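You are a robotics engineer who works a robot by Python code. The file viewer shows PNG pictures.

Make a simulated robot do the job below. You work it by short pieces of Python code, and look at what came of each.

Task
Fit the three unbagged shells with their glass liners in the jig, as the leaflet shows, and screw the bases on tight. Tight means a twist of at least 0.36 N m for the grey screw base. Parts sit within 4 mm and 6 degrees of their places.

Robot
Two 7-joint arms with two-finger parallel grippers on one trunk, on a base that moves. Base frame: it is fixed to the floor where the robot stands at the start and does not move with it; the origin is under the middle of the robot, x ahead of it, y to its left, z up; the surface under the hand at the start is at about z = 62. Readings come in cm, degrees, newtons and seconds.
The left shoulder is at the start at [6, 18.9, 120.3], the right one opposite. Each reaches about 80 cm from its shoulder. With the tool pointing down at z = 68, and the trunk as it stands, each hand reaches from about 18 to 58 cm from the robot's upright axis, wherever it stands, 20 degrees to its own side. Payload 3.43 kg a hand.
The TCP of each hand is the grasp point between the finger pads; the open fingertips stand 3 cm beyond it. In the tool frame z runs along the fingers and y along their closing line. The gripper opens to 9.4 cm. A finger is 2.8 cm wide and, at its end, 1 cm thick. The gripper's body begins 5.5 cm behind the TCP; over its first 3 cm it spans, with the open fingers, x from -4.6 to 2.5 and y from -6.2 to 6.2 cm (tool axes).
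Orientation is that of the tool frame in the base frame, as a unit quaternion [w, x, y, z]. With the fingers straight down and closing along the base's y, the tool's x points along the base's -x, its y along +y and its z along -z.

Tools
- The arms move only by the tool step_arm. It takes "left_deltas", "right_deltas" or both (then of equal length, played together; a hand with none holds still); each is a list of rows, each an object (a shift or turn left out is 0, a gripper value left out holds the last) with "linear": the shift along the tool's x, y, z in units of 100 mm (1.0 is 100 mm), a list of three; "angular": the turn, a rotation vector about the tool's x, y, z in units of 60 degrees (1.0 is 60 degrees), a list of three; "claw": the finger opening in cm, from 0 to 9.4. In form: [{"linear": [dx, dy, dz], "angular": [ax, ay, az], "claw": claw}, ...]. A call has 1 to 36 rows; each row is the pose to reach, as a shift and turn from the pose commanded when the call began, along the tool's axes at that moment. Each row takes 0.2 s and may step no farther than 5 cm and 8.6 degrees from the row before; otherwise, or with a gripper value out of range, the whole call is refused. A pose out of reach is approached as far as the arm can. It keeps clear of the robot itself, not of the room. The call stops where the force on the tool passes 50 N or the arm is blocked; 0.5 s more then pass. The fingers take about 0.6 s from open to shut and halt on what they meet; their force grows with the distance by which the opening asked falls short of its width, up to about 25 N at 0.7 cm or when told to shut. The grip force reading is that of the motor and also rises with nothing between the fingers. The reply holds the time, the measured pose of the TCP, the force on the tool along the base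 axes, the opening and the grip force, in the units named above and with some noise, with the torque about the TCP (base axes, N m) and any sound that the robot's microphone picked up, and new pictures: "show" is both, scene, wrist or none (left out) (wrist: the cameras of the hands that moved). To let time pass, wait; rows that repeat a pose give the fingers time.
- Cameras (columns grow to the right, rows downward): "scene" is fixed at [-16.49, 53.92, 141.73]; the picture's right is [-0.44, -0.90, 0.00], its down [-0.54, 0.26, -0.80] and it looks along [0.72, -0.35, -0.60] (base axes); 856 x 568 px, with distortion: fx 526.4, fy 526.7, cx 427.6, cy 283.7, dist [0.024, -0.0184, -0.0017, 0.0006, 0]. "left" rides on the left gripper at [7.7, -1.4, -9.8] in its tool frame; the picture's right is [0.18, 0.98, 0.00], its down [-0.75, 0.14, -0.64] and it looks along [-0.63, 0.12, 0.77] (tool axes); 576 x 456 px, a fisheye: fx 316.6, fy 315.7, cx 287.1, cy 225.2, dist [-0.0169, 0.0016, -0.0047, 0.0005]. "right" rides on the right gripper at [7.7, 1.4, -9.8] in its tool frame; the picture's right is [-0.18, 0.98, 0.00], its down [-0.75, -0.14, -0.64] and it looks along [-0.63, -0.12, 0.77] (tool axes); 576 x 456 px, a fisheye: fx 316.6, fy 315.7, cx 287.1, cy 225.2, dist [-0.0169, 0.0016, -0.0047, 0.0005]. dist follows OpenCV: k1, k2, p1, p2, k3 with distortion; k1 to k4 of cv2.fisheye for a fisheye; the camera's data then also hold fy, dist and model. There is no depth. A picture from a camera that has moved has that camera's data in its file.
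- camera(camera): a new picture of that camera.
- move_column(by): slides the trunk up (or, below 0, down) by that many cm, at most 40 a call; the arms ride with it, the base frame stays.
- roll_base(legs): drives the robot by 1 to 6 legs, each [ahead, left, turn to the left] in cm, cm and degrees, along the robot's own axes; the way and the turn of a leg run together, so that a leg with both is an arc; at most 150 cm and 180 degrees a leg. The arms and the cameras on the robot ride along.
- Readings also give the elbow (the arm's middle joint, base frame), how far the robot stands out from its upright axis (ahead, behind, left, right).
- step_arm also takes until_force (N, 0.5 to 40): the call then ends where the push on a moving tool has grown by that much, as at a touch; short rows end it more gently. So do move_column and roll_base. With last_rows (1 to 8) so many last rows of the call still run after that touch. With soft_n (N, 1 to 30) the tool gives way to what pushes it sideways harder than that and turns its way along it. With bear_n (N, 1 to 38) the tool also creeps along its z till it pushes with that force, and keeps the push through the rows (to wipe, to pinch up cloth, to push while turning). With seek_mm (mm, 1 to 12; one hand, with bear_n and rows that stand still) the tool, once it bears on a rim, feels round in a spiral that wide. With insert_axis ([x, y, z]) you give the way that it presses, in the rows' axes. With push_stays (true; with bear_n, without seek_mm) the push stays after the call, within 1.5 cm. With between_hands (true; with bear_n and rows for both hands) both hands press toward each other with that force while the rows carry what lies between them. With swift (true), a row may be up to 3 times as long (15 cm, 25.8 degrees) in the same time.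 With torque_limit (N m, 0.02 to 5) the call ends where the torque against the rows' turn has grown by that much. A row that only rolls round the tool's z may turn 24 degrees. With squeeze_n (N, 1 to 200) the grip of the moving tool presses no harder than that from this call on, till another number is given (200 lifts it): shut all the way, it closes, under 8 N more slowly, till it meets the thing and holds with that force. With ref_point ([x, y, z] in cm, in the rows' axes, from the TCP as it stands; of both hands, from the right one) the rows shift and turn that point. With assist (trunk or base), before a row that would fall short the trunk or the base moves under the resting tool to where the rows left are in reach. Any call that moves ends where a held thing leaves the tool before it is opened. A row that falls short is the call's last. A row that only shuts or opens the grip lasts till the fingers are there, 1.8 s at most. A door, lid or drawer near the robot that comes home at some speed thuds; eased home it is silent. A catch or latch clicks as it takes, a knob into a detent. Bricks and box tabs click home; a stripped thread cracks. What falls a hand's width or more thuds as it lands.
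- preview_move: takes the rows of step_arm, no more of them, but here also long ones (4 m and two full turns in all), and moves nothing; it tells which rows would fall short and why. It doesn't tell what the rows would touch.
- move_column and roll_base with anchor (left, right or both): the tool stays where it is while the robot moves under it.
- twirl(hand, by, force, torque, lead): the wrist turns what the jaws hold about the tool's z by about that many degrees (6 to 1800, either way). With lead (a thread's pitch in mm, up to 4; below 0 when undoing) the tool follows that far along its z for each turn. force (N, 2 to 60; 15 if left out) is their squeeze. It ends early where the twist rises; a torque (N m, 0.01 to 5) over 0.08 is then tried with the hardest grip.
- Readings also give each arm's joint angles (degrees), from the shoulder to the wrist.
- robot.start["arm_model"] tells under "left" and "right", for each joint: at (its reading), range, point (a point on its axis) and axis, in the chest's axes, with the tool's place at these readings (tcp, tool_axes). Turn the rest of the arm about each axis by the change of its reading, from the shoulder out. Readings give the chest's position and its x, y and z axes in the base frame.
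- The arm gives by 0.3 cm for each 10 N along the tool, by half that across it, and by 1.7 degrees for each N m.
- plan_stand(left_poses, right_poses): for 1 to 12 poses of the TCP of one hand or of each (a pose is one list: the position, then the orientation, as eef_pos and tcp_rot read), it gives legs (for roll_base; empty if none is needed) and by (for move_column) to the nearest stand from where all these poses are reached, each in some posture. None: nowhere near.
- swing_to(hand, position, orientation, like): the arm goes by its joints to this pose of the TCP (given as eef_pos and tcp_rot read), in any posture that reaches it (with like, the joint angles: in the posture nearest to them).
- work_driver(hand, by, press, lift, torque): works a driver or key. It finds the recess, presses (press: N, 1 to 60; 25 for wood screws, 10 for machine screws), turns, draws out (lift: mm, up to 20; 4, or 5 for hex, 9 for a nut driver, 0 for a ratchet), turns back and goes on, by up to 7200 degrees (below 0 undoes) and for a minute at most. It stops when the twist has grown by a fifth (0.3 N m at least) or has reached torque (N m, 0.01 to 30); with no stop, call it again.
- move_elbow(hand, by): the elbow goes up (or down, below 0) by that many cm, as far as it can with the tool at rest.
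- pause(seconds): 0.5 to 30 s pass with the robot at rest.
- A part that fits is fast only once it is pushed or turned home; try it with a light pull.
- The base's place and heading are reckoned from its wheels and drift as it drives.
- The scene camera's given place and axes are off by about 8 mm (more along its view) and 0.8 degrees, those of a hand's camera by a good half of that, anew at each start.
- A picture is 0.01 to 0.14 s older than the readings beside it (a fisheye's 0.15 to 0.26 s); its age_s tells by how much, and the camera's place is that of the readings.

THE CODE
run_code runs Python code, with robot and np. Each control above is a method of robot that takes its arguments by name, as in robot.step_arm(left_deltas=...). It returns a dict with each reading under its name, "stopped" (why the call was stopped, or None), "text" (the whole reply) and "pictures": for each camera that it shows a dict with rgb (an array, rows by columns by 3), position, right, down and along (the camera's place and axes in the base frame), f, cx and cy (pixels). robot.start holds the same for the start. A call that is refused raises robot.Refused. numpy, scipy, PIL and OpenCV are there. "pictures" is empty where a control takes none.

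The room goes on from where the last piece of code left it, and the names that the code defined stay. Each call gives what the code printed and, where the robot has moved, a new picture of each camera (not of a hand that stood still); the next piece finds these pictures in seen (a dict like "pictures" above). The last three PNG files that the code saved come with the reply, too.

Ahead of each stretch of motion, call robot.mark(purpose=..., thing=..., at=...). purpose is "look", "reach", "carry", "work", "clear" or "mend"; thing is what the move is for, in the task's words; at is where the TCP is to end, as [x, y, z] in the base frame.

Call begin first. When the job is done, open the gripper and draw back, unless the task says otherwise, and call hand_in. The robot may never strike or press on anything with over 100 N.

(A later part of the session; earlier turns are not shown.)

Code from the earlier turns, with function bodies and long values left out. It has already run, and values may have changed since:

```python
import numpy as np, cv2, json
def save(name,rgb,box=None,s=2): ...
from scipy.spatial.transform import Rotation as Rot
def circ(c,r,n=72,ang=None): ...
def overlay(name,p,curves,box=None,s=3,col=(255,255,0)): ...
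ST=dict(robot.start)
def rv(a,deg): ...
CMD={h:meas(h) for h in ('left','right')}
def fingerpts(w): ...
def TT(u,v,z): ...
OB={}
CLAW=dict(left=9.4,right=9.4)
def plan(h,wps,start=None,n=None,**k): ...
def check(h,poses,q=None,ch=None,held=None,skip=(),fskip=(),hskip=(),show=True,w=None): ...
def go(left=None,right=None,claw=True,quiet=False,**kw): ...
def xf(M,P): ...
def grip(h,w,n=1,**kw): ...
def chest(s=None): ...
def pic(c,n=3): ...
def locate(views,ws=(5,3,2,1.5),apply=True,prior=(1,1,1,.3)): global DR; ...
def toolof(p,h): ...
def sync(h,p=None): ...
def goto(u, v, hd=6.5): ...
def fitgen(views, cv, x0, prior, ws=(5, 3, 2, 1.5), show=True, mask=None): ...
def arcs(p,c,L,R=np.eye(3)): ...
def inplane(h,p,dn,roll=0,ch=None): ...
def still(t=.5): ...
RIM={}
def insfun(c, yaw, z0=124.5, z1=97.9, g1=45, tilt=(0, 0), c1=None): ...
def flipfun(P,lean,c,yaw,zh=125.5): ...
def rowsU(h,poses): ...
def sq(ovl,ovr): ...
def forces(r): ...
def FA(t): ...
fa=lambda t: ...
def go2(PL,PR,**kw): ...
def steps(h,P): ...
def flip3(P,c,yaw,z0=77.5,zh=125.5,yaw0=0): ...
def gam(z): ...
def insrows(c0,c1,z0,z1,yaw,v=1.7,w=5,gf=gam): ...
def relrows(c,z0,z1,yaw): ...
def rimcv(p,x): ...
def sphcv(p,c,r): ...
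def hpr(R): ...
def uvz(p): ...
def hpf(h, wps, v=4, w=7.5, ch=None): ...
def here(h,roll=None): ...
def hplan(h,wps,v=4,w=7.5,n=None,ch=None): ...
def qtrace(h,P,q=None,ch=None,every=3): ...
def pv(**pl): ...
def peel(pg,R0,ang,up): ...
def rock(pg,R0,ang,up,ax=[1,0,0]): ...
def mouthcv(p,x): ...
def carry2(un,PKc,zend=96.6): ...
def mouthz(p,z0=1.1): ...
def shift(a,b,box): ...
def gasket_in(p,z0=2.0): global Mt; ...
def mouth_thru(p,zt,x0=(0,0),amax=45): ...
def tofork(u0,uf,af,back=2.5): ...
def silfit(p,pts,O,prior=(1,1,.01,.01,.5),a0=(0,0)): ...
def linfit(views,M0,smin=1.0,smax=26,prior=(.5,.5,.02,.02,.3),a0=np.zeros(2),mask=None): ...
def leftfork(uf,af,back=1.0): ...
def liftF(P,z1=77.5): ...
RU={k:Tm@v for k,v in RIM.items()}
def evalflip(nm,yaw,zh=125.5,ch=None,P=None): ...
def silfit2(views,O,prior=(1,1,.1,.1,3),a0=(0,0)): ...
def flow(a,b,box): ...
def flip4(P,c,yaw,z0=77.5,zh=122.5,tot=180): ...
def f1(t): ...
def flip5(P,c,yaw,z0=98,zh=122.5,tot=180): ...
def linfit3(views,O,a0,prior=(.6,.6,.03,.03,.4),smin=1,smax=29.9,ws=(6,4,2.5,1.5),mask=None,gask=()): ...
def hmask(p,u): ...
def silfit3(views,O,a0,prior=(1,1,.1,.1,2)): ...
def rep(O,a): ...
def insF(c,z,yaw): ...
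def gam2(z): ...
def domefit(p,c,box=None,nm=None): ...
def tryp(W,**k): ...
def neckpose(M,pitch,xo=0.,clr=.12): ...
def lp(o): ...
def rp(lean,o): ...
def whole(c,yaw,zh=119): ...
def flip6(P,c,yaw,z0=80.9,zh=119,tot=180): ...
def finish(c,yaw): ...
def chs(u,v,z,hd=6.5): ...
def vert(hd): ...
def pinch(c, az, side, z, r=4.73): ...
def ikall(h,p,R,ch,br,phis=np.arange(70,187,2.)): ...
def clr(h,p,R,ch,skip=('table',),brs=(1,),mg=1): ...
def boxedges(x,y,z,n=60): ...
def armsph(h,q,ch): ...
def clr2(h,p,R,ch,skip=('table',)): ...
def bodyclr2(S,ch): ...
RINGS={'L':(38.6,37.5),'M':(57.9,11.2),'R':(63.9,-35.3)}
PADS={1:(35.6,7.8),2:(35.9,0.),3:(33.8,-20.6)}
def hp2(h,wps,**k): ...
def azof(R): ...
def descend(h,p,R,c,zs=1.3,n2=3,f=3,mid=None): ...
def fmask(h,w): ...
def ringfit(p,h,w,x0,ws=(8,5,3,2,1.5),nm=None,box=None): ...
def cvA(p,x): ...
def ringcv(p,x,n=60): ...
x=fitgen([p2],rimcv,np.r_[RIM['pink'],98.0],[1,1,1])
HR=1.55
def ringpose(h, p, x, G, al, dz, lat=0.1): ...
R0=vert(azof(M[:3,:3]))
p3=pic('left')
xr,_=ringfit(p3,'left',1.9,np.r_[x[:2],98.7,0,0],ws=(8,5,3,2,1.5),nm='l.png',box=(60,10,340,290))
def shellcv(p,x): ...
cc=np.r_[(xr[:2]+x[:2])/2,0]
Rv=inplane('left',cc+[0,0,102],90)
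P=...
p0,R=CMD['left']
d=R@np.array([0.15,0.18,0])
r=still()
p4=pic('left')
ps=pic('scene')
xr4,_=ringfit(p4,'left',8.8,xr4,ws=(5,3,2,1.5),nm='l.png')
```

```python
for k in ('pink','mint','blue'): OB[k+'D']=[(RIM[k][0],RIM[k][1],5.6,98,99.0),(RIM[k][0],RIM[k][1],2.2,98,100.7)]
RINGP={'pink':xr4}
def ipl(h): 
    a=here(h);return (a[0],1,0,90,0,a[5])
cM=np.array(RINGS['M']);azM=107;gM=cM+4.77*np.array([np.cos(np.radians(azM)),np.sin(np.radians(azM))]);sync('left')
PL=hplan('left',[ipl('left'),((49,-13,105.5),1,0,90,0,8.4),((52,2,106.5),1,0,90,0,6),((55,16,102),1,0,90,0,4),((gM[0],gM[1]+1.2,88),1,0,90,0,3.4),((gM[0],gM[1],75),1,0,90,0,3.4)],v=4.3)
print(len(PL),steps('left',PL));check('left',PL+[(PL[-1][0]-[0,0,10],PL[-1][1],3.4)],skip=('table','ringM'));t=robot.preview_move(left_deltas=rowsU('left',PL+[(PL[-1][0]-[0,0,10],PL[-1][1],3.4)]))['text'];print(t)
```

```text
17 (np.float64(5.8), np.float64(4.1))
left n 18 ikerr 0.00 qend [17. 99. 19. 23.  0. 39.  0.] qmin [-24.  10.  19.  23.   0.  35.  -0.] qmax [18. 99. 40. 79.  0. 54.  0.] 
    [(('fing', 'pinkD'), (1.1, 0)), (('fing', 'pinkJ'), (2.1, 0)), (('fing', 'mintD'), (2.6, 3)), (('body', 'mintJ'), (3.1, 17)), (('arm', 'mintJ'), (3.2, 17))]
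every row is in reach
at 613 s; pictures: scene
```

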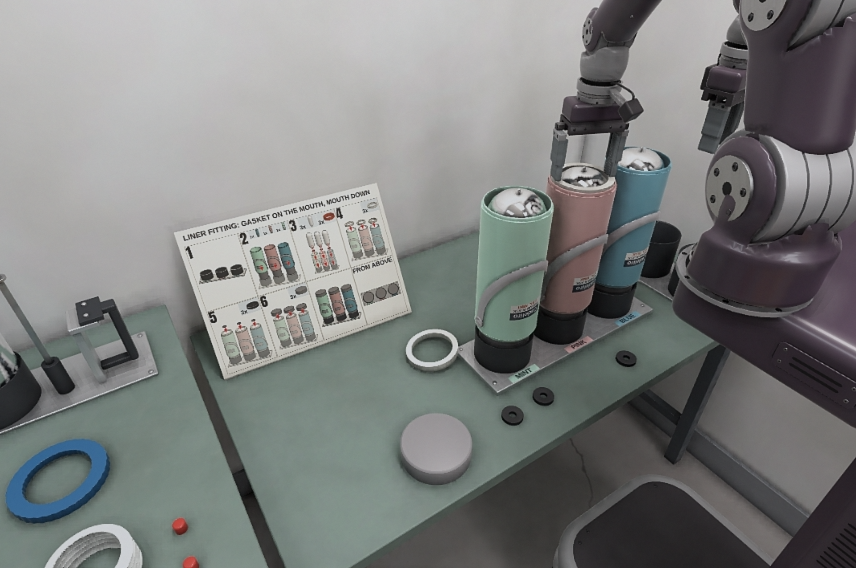

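```python
PL=hplan('left',[ipl('left'),((48.9,-14,105.3),1,0,90,0,8.4),((52,2,107),1,0,90,0,6),((55,16.5,102),1,0,90,0,4),((gM[0],gM[1]+1.2,88),1,0,90,0,3.4),((gM[0],gM[1],73),1,0,90,0,3.4)],v=4.3)
robot.mark(purpose='reach',thing='white ring beside the mint shell',at=[float(v) for v in TT(*gM,65.3)])
r=go(left=PL);still();pl_=pic('left')
xm,Gm=ringfit(pl_,'left',3.4,np.r_[TT(*cM,63.57),0,0],ws=(10,6,3,2,1.5),nm='l.png');print(ST['chest position'])
```

```text
t 617.5 stopped: None
  left [55.03, 21.39, 72.69] F [1.6, 0.7, -0.8] T [-0.02, 0.03, -0.01] w 3.41 g 0.1 q [16.9, 75.3, 30.1, 41.0, 0.5, 33.8, -0.3]
  | left joints allow a turn about the tool's z of: [170.0, -170.0]
  | stops so far: 1, the hardest at 61 N
ring top [57.17 11.61 64.08] tilt [-7.   2.3] in tool [ 0.46 -4.17  8.63] normal in tool (deg) [-4.6  5.2]
[6.84, -16.09, 117.4]
at 618 s; pictures: scene, left, l.png
```

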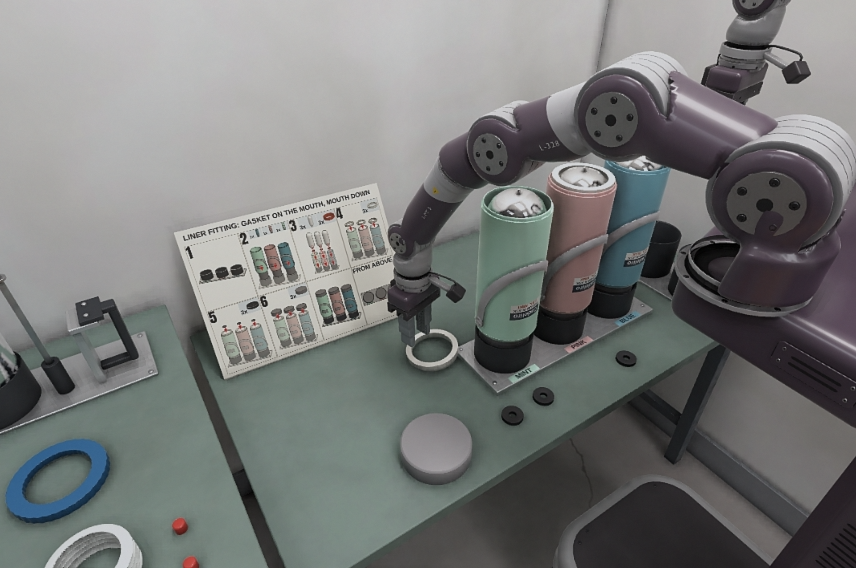

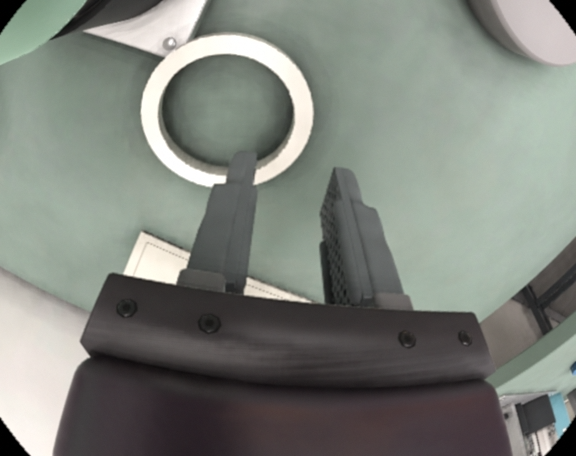

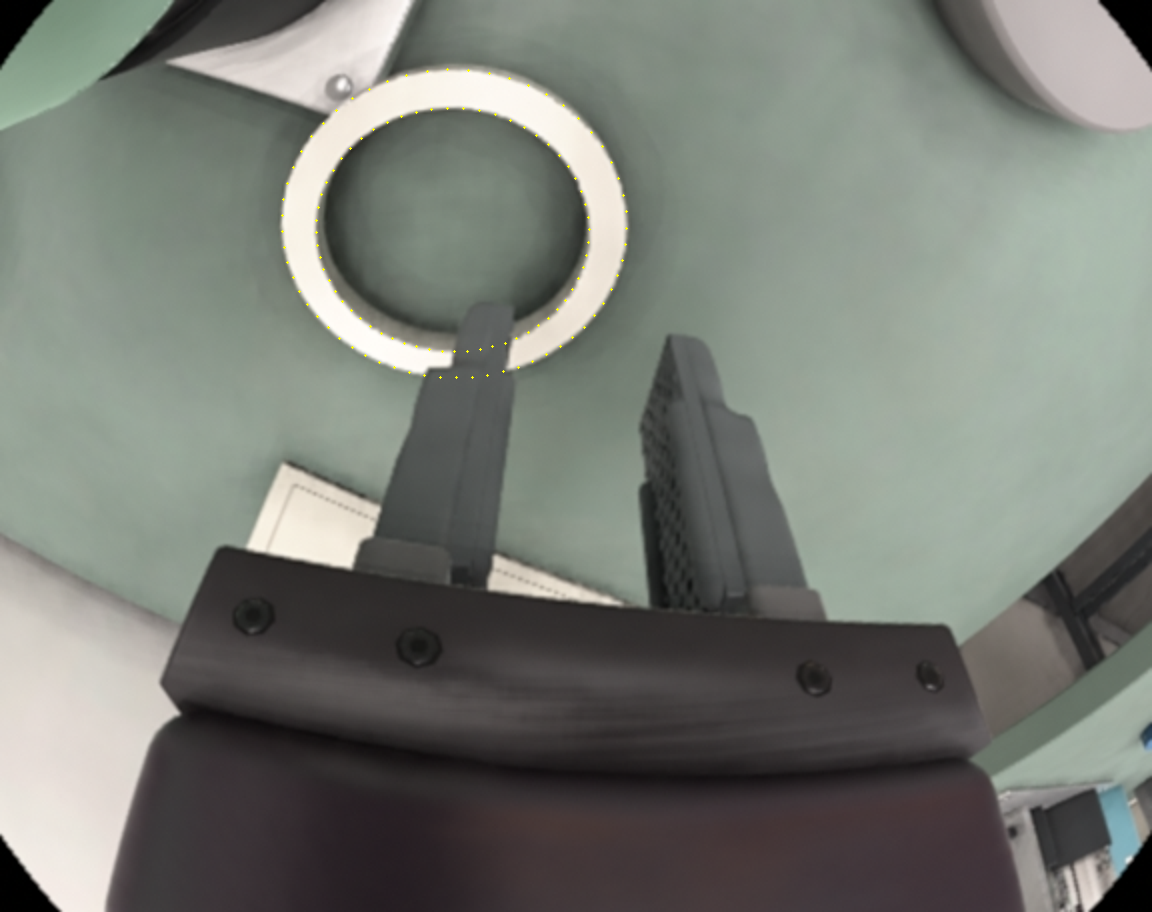

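```python
Rr=Rot.from_rotvec(np.radians([xm[3],xm[4],0])*.8).as_matrix();R=Rr@vert(azof(CMD['left'][1]));top=xm[:3]+4.8*R[:,1];print(uvz(top))
p=top-R[:,2]*1.3;low=(fingerpts(3.4)@R.T+p)[:,2].min();p=p-R[:,2]*(62.28-low);print(uvz(p),low)
P=plan('left',[(p+[0,0,1.3],R,3.2)]);check('left',P+[(p,R,3.2)],skip=('table','ringM'));t=robot.preview_move(left_deltas=rowsU('left',P+[(p,R,3.2)]))['text'];print(t)
if 'every row' in t:
    r=descend('left',p,R,3.2)
    r=grip('left',0,squeeze_n=15);still();p2=pic('left');M=toolof(p2,'left')
    x2,G=ringfit(p2,'left',1.3,np.r_[xf(M,[[-.1,-4.78,1.5]])[0],xm[3]*.8,xm[4]*.8],ws=(10,6,4,3,2,1.5),nm='l.png',box=(60,40,340,290))
```

```text
[55.78 16.19 63.71]
[55.87 16.37 65.57] 61.71657153754409
left n 5 ikerr 0.00 qend [ 19. 103.  13.  23.   6.  46.  -7.] qmin [17. 78. 13. 23.  1. 35. -7.] qmax [ 19. 103.  28.  39.   6.  46.  -1.] 
    [(('body', 'mintJ'), (3.3, 0)), (('arm', 'mintJ'), (4.8, 4)), (('arm', 'mintD'), (4.9, 4)), (('body', 'cupM'), (6.9, 4)), (('fing', 'mintJ'), (7.6, 0))]
every row is in reach
t 620.3 stopped: None
  left [54.3, 21.93, 65.45] F [-0.3, -0.3, 0.4] T [-0.01, 0.0, 0.01] w 3.21 g 0.2 q [19.5, 102.3, 13.0, 24.0, 6.2, 45.0, -7.5]
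  | left joints allow a turn about the tool's z of: [160.0, -180.0]
  | stops so far: 1, the hardest at 61 N
t 622.6 stopped: None
  left [54.41, 21.84, 65.35] F [-0.1, -0.1, 0.6] T [0.0, -0.03, 0.03] w 1.26 g 14.9 q [19.4, 103.5, 11.7, 23.4, 6.2, 46.1, -7.3]
  | left joints allow a turn about the tool's z of: [160.0, -180.0]
  | stops so far: 1, the hardest at 61 N
ring top [57.35 11.57 64.21] tilt [-7.4  2. ] in tool [-0.11 -4.77  1.58] normal in tool (deg) [-0.2  1.3]
at 623 s; pictures: scene, left, l.png
```

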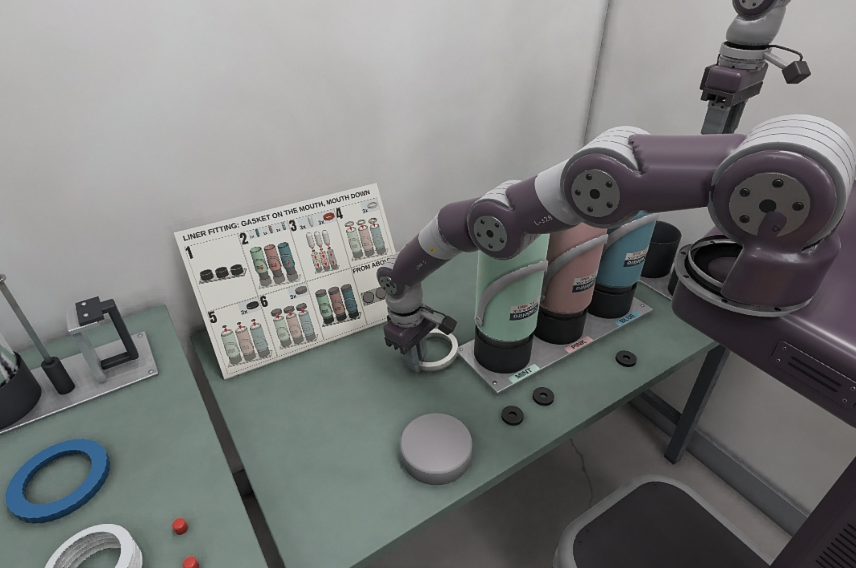

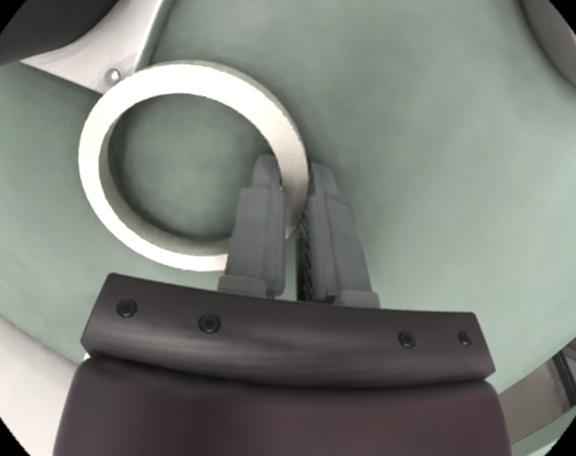

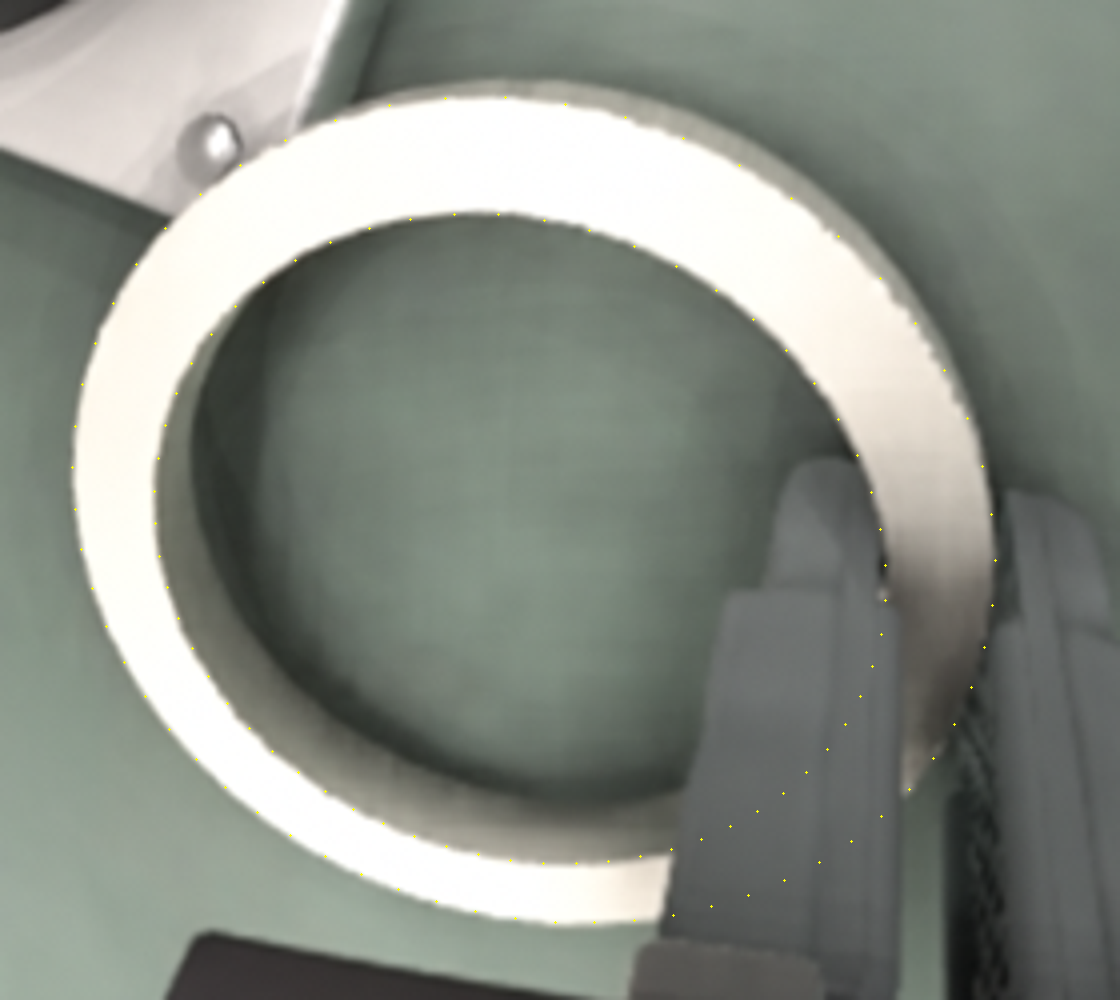

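```python
OB.pop('ringM',None);CLAW['left']=0
def overrim(h,c,G,al,dz,lat=0.1):
    s=np.sign(G[1,3]);b=G[:3,3]+[0,0,HR];p=np.array(c,float)
    for k in range(4): R0=inplane(h,p,90);R=R0@rv([1,0,0],s*al);p=np.array(c)+[0,0,dz]+s*R0[:,1]*lat-R@b
    return p,R
cm=np.r_[RIM['mint'][:2],97.9];pe,Re=overrim('left',cm,G,10,4.2);p0,R0_=CMD['left'];Ri_=lambda p:inplane('left',p,90)
w1=p0+TT(.3,.8,4);w2=TT(57.5,18.8,86);w3=TT(55,16,103.5);w4=pe+TT(1.5,3.5,1.2)
P=plan('left',[(w1,R0_,0),(w2,Ri_(w2),0),(w3,Ri_(w3),0),(w4,Ri_(w4)@rv([1,0,0],-6),0),(pe,Re,0)],v=4.2)
held=np.vstack([circ((0,-4.77,z),5.5,24) for z in (1.5,3.1)]);check('left',P,held=held,w=1.3,skip=('table',));t=robot.preview_move(left_deltas=rowsU('left',P))['text'];print(t,len(P),uvz(pe))
if 'every row' in t:
    robot.mark(purpose='carry',thing='white ring onto the mint shell',at=[float(v) for v in pe-[0,0,3.2]])
    r=go(left=P,claw=False);still();p2=pic('left');M=toolof(p2,'left');n_=M[:3,:3]@G[:3,2]
    x2,G=ringfit(p2,'left',1.3,np.r_[xf(M,[G[:3,3]])[0],np.degrees(-n_[1]),np.degrees(n_[0])],ws=(4,3,2,1.5))
    x=fitgen([p2],rimcv,cm,[1,1,1]);print(uvz(x))
    overlay('l.png',p2,[ringcv(p2,x2)[0],rimcv(p2,x)[0],sphcv(p2,x+[0,0,1.8-5.24],5.24)[0]],(60,10,340,290),4)
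```

```text
left n 15 ikerr 0.01 qend [ -3.   6.  40.  86. -13.  50.  14.] qmin [ -3.   6.  15.  26. -13.  41.  -8.] qmax [20. 98. 40. 86.  6. 54. 14.] 
    [(('held', 'mintD'), (2.1, 11)), (('fing', 'mintD'), (2.2, 14)), (('held', 'mintJ'), (3.0, 14)), (('held', 'cupM'), (3.7, 0)), (('held', 'pinkD'), (4.5, 14))]
every row is in reach 15 [ 48.5    3.98 106.01]
t 626.6 stopped: None
  left [48.09, 8.8, 105.85] F [-0.2, -0.5, 0.0] T [0.01, -0.04, -0.01] w 1.26 g 14.9 q [-2.5, 7.4, 36.9, 88.7, -13.2, 48.7, 14.4]
  | left joints allow a turn about the tool's z of: [180.0, -160.0]
  | stops so far: 1, the hardest at 61 N
ring top [ 48.58  -0.49 103.63] tilt [8.5 1.8] in tool [-0.11 -4.76  1.59] normal in tool (deg) [-0.1  1.3]
fit [48.37  5.28 97.89] cost 0.25 47
[48.65 -0.23 97.89]
at 627 s; pictures: scene, left, l.png
```

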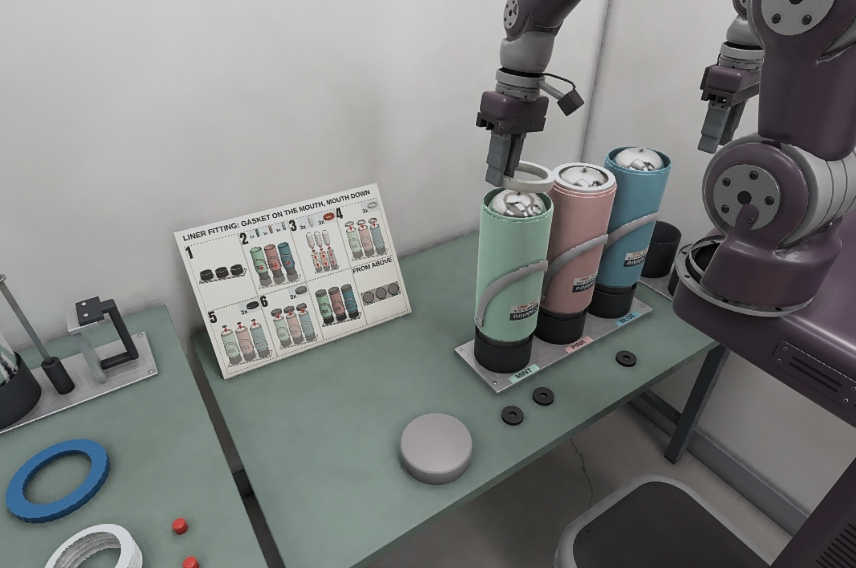

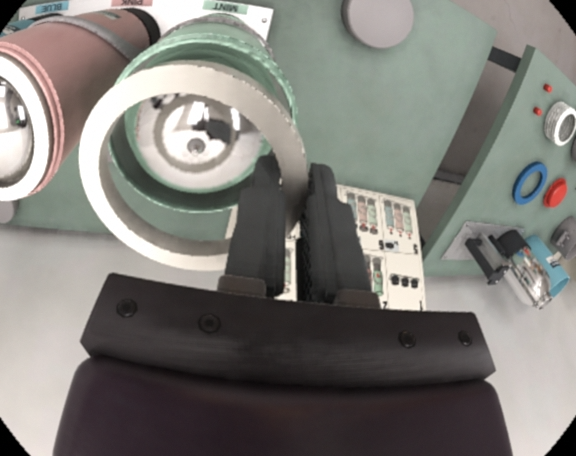

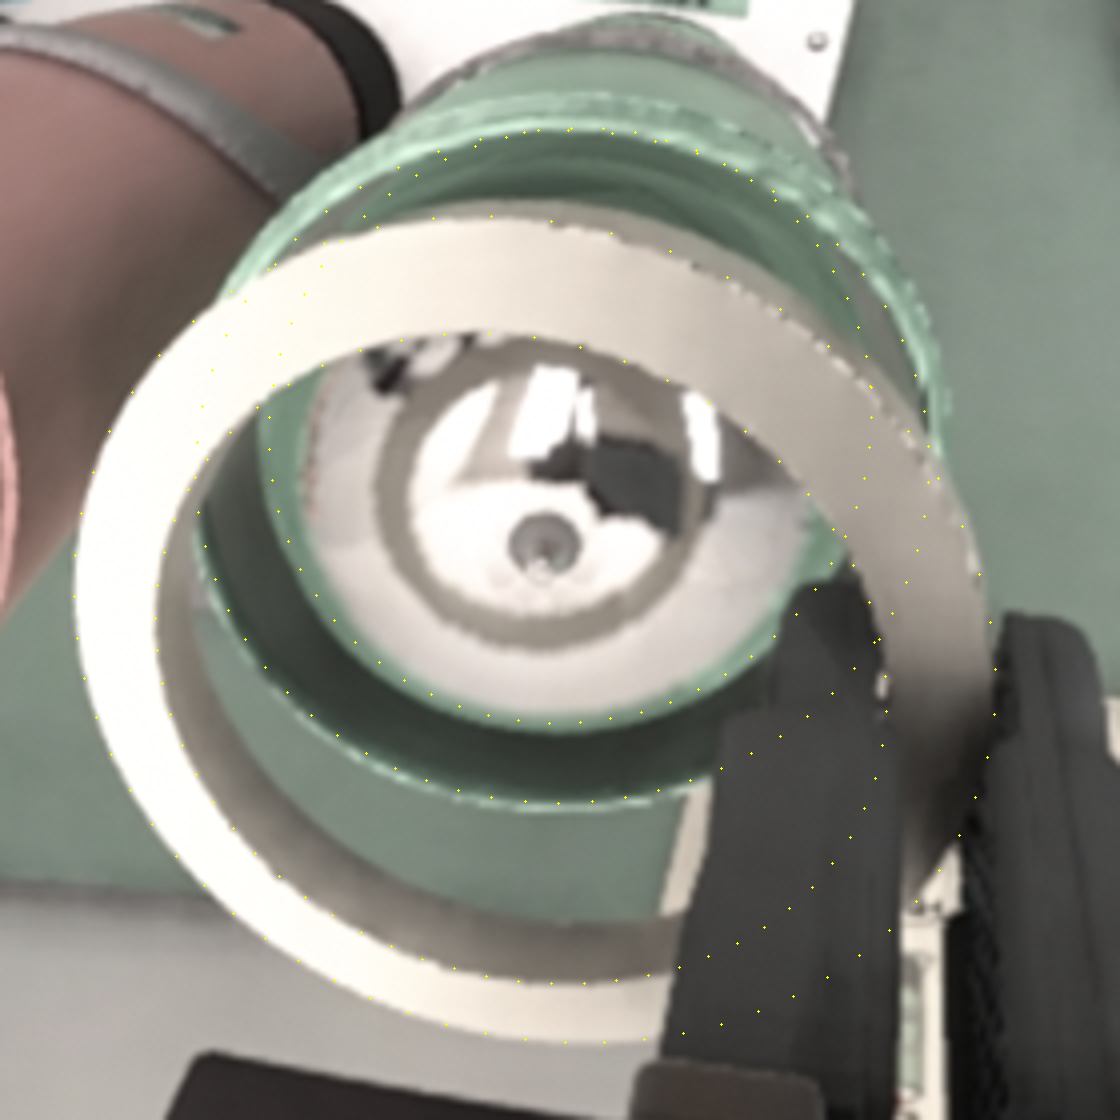

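```python
def setring(h,p2,x,G):
    p,R=ringpose(h,p2,x,G,10,0.98,lat=0.12);p0=CMD[h][0];R=CMD[h][1];print('shift',(p-p0).round(2))
    r=go(**{h:[(p0+(p-p0)*[min(1,s*1.6),min(1,s*1.6),s],R,0) for s in (.2,.45,.7,.88,1)]},claw=False,until_force=3)
    r=grip(h,1.9);still();p3=pic(h)
    xr,_=ringfit(p3,h,1.9,np.r_[x[:2],x[2]+.92,0,0],ws=(8,5,3,2,1.5),nm='l.png');print('over rim',(xr[:3]-x).round(2),ST[h+'_mean force']);return xr
xr=setring('left',p2,x,G)
```

```text
shift [ 0.1  -0.12 -3.23]
t 628.8 stopped: None
  left [48.32, 8.75, 102.73] F [0.4, 0.0, 0.9] T [0.02, -0.01, 0.02] w 1.26 g 14.4 q [-2.6, 10.5, 39.2, 88.1, -14.2, 44.2, 15.9]
  | left joints allow a turn about the tool's z of: [190.0, -150.0]
  | stops so far: 1, the hardest at 61 N
t 629.4 stopped: None
  left [48.3, 8.72, 102.74] F [-0.3, 0.8, -0.1] T [-0.02, -0.03, -0.03] w 1.86 g 0.1 q [-2.6, 10.5, 39.1, 88.1, -14.2, 44.3, 16.0]
  | left joints allow a turn about the tool's z of: [190.0, -150.0]
  | stops so far: 1, the hardest at 61 N
ring top [48.49 -0.06 98.78] tilt [-0.8  0.2] in tool [ 0.13 -4.67  3.28] normal in tool (deg) [ 0.2 10.6]
over rim [-0.18  0.15  0.88] [0.14, -0.21, -0.02]
at 630 s; pictures: scene, left, l.png
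```

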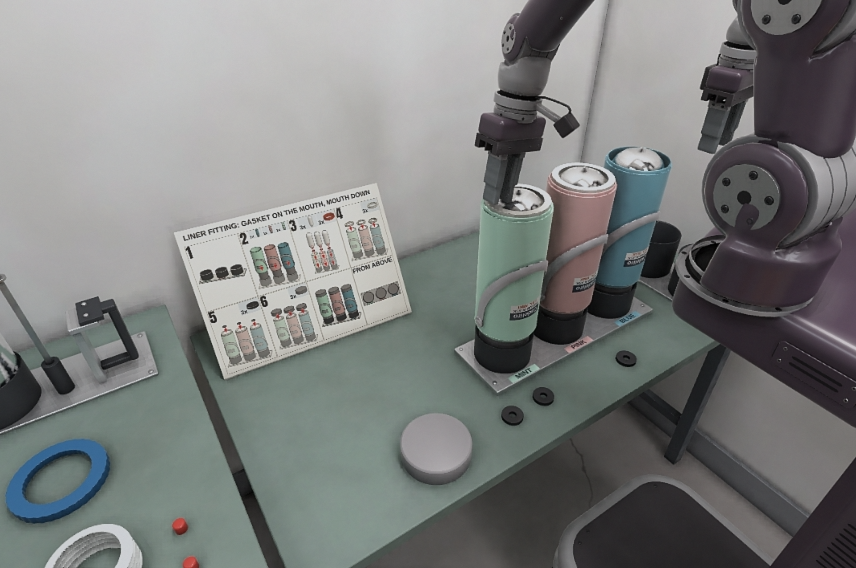

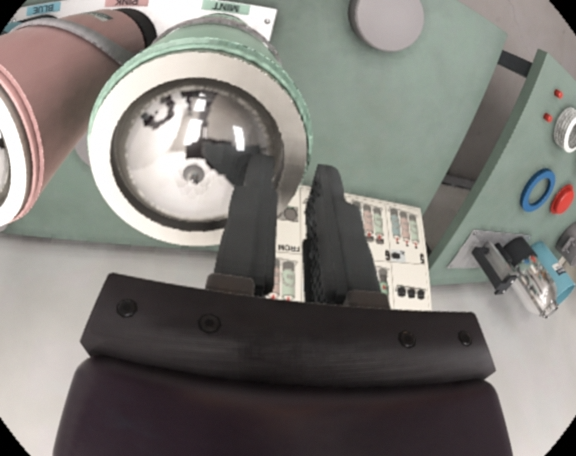

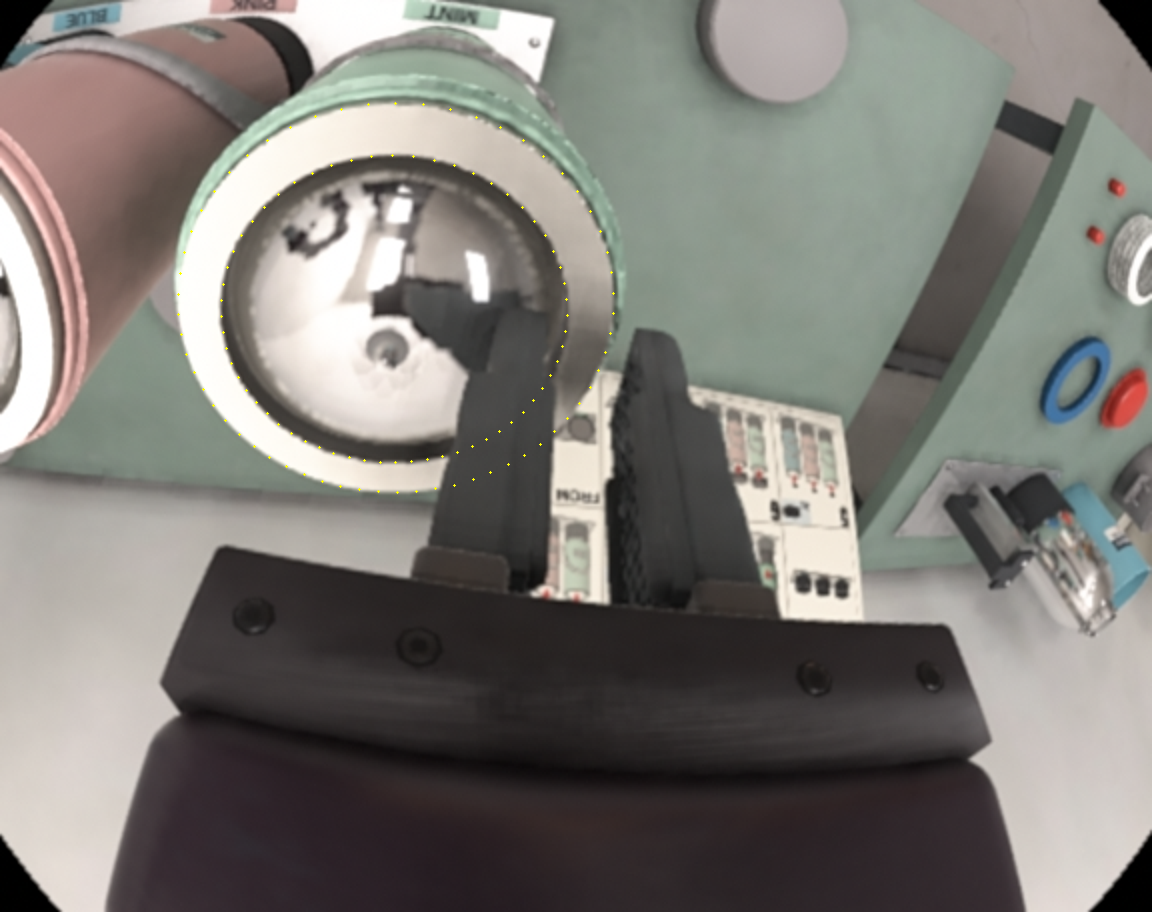

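```python
RINGP['mint']=xr
for st in [(8,-32,115),(10,-32,115),(10,-32,118),(9,-34,115)]:
    ch=chs(*st);print(st)
    res=sorted([(clr2('right',*pinch(RINGS['R'],az,sd,65.3),ch),az,sd) for az in range(-150,-40,5) for sd in (1,-1)],key=lambda a:-min(a[0][0],a[0][3]/4));print('   R',[(tuple(map(float,a)),b,c) for a,b,c in res[:4]])
    for k,c in PADS.items():
        print('    pad',k,[(h,max([(tuple(map(float,clr2(h,TT(*c,65.2),vert(hd+6.5),ch))),hd) for hd in range(-60,61,10)],key=lambda a:min(a[0][0],a[0][2],a[0][3]/4))) for h in ('left','right')])
    for k in ('mint','pink','blue'): print('    ',k,[(h,tuple(map(float,clr2(h,TT(*RU[k][:2],106),inplane(h,TT(*RU[k][:2],106),90,ch=ch),ch)))) for h in ('left','right')])
print(ST['stands out'])
```

```text
(8, -32, 115)
   R [((1.9, 1.9, 6.9, 15.0), -115, -1), ((1.8, 1.8, 6.9, 17.0), -120, -1), ((1.6, 1.6, 7.1, 18.0), -125, -1), ((1.3, 1.3, 7.2, 19.0), -130, -1)]
    pad 1 [('left', ((4.0, 4.0, 8.8, 40.0), -30)), ('right', ((-9.0, -9.0, -9.0, -99.0), -60))]
    pad 2 [('left', ((1.3, 1.3, 8.3, 15.0), 0)), ('right', ((-9.0, -9.0, -9.0, -99.0), -60))]
    pad 3 [('left', ((-9.0, -9.0, -9.0, -5.0), -60)), ('right', ((3.6, 3.6, 3.6, 45.0), 0))]
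     mint [('left', (10.8, 10.8, 17.2, 9.0)), ('right', (-9.0, -9.0, -9.0, -99.0))]
     pink [('left', (10.8, 10.8, 14.2, 11.0)), ('right', (-9.0, -9.0, -9.0, -9.0))]
     blue [('left', (10.8, 10.8, 15.4, 7.0)), ('right', (6.6, 6.6, 16.7, 5.0))]
(10, -32, 115)
   R [((1.9, 2.0, 7.8, 23.0), -120, -1), ((1.9, 1.9, 7.8, 22.0), -115, -1), ((1.7, 1.7, 7.8, 23.0), -125, -1), ((1.5, 1.5, 8.0, 25.0), -130, -1)]
    pad 1 [('left', ((4.0, 4.0, 8.7, 32.0), -30)), ('right', ((-9.0, -9.0, -9.0, -99.0), -60))]
    pad 2 [('left', ((1.3, 1.3, 7.8, 7.0), 0)), ('right', ((-9.0, -9.0, -9.0, -99.0), -60))]
    pad 3 [('left', ((-9.0, -9.0, -9.0, -12.0), -60)), ('right', ((2.3, 2.3, 2.2, 47.0), -60))]
     mint [('left', (10.8, 10.8, 15.2, 11.0)), ('right', (-9.0, -9.0, -9.0, -99.0))]
     pink [('left', (10.8, 10.8, 13.4, 13.0)), ('right', (-9.0, -9.0, -9.0, -7.0))]
     blue [('left', (10.8, 10.8, 14.7, 9.0)), ('right', (6.6, 6.6, 14.8, 7.0))]
(10, -32, 118)
   R [((1.9, 1.9, 6.2, 16.0), -120, -1), ((1.9, 1.9, 6.0, 15.0), -115, -1), ((1.7, 1.7, 6.4, 17.0), -125, -1), ((1.4, 1.4, 6.4, 18.0), -130, -1)]
    pad 1 [('left', ((4.0, 4.0, 7.3, 34.0), -30)), ('right', ((-9.0, -9.0, -9.0, -99.0), -60))]
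    pad 2 [('left', ((1.3, 1.3, 6.3, 10.0), 0)), ('right', ((-9.0, -9.0, -9.0, -99.0), -60))]
    pad 3 [('left', ((-9.0, -9.0, -9.0, -9.0), -60)), ('right', ((2.3, 2.3, 0.8, 42.0), -60))]
     mint [('left', (10.8, 10.8, 15.4, 15.0)), ('right', (-9.0, -9.0, -9.0, -99.0))]
     pink [('left', (10.8, 10.8, 13.6, 17.0)), ('right', (-9.0, -9.0, -9.0, -1.0))]
     blue [('left', (10.8, 10.8, 14.1, 13.0)), ('right', (6.6, 6.6, 15.0, 11.0))]
(9, -34, 115)
   R [((2.1, 2.1, 7.0, 19.0), -120, -1), ((2.0, 2.0, 7.0, 19.0), -125, -1), ((1.9, 1.9, 6.7, 17.0), -115, -1), ((1.8, 1.8, 7.2, 20.0), -130, -1)]
    pad 1 [('left', ((4.0, 4.0, 9.3, 45.0), -30)), ('right', ((-9.0, -9.0, -9.0, -99.0), -60))]
    pad 2 [('left', ((1.3, 1.3, 8.3, 17.0), 0)), ('right', ((-9.0, -9.0, -9.0, -99.0), -60))]
    pad 3 [('left', ((-9.0, -9.0, -9.0, -11.0), -60)), ('right', ((2.3, 2.3, 2.0, 43.0), -60))]
     mint [('left', (10.8, 10.8, 17.1, 9.0)), ('right', (-9.0, -9.0, -9.0, -99.0))]
     pink [('left', (10.8, 10.8, 13.4, 11.0)), ('right', (-9.0, -9.0, -9.0, -11.0))]
     blue [('left', (10.8, 10.8, 15.0, 9.0)), ('right', (4.6, 4.6, 16.6, 5.0))]
[49.0, 25.5, 26.2, 26.6]
at 630 s; pictures: none, as the robot has not moved
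```

```python
p0,R=CMD['left'];pe=TT(42,7,108)
robot.mark(purpose='clear',thing='white ring on the mint shell',at=[float(v) for v in pe])
r=go(left=plan('left',[(p0+[0,0,3],R,2.2),(pe,inplane('left',pe,90),5.5)],v=3))
robot.mark(purpose='reach',thing='white ring behind the blue shell',at=[float(v) for v in TT(61.5,-39.4,65.3)])
r=goto(8.5,-32);still();ps=pic('scene');pr_=pic('right');pl_=pic('left')
locate([(ps,'p1 p2 p3')],apply=False)
for k,p_ in (('mint',pl_),('pink',pl_)): 
    try: ringfit(p_,'left',5.5,RINGP[k],ws=(8,5,3,2,1.5));print('  was',uvz(RINGP[k][:3]))
    except Exception as e: print(e)
x=fitgen([pr_],rimcv,np.r_[RIM['blue'][:2],97.9],[1,1,1],ws=(10,6,3,2,1.5));print(uvz(x),RU['blue'])
overlay('r.png',pr_,[rimcv(pr_,x)[0],circ(TT(*RINGS['R'],63.57),5.5)]+[circ(TT(*c,62.7),2.1,30) for c in PADS.values()],s=2)
overlay('s.png',ps,[circ(RINGP[k][:3],5.5) for k in RINGP]+[circ(TT(*c,62.7),2.1,30) for c in PADS.values()],s=2);print(uvz(chest()[0]))
```

```text
t 631.8 stopped: None
  left [41.63, 11.25, 107.91] F [1.0, -0.5, -1.0] T [0.02, -0.01, 0.02] w 5.5 g 0.0 q [9.1, -5.5, 38.2, 102.2, 0.4, 44.9, -0.7]
  | left joints allow a turn about the tool's z of: [170.0, -170.0]
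  | stops so far: 1, the hardest at 61 N
t 633.7 stopped: None
  left [46.85, -4.27, 107.84] F [-0.6, -0.8, -0.2] T [0.01, 0.01, 0.04] w 5.5 g 0.0 q [9.1, -5.5, 38.3, 102.2, 0.4, 44.9, -0.6]
  right [45.51, -44.63, 106.73] F [0.3, -0.2, 0.0] T [0.02, -0.01, 0.04] w 3.67 g 0.1 q [-5.9, -18.6, 47.7, 109.1, -0.3, 42.0, 0.1]
  | stops so far: 1, the hardest at 61 N
[12.0, -31.68, 5.5] [12.11, -31.54, 117.89] [42.1, 24.7, 28.8, 26.4]
drift x,y,yaw,z [-0.1   0.04 -0.57 -0.4 ] cost/pt 0.38 123
ring top [48.56 -0.35 98.63] tilt [-0.  -0.1] in tool [-4.13  7.85  9.25] normal in tool (deg) [ 0.2 -0.2]
  was [48.49 -0.06 98.78]
ring top [ 48.54 -15.5   98.67] tilt [-0.4 -0.4] in tool [-1.77 -7.11  9.27] normal in tool (deg) [0.4 0.2]
  was [ 48.66 -15.12  98.82]
fit [ 52.43 -24.11  97.7 ] cost 0.17 63
[ 49.37 -29.89  97.7 ] [ 48.89538206 -30.28712407]
[  8.55 -32.57 117.85]
at 634 s; pictures: scene, right, left, r.png, s.png
```

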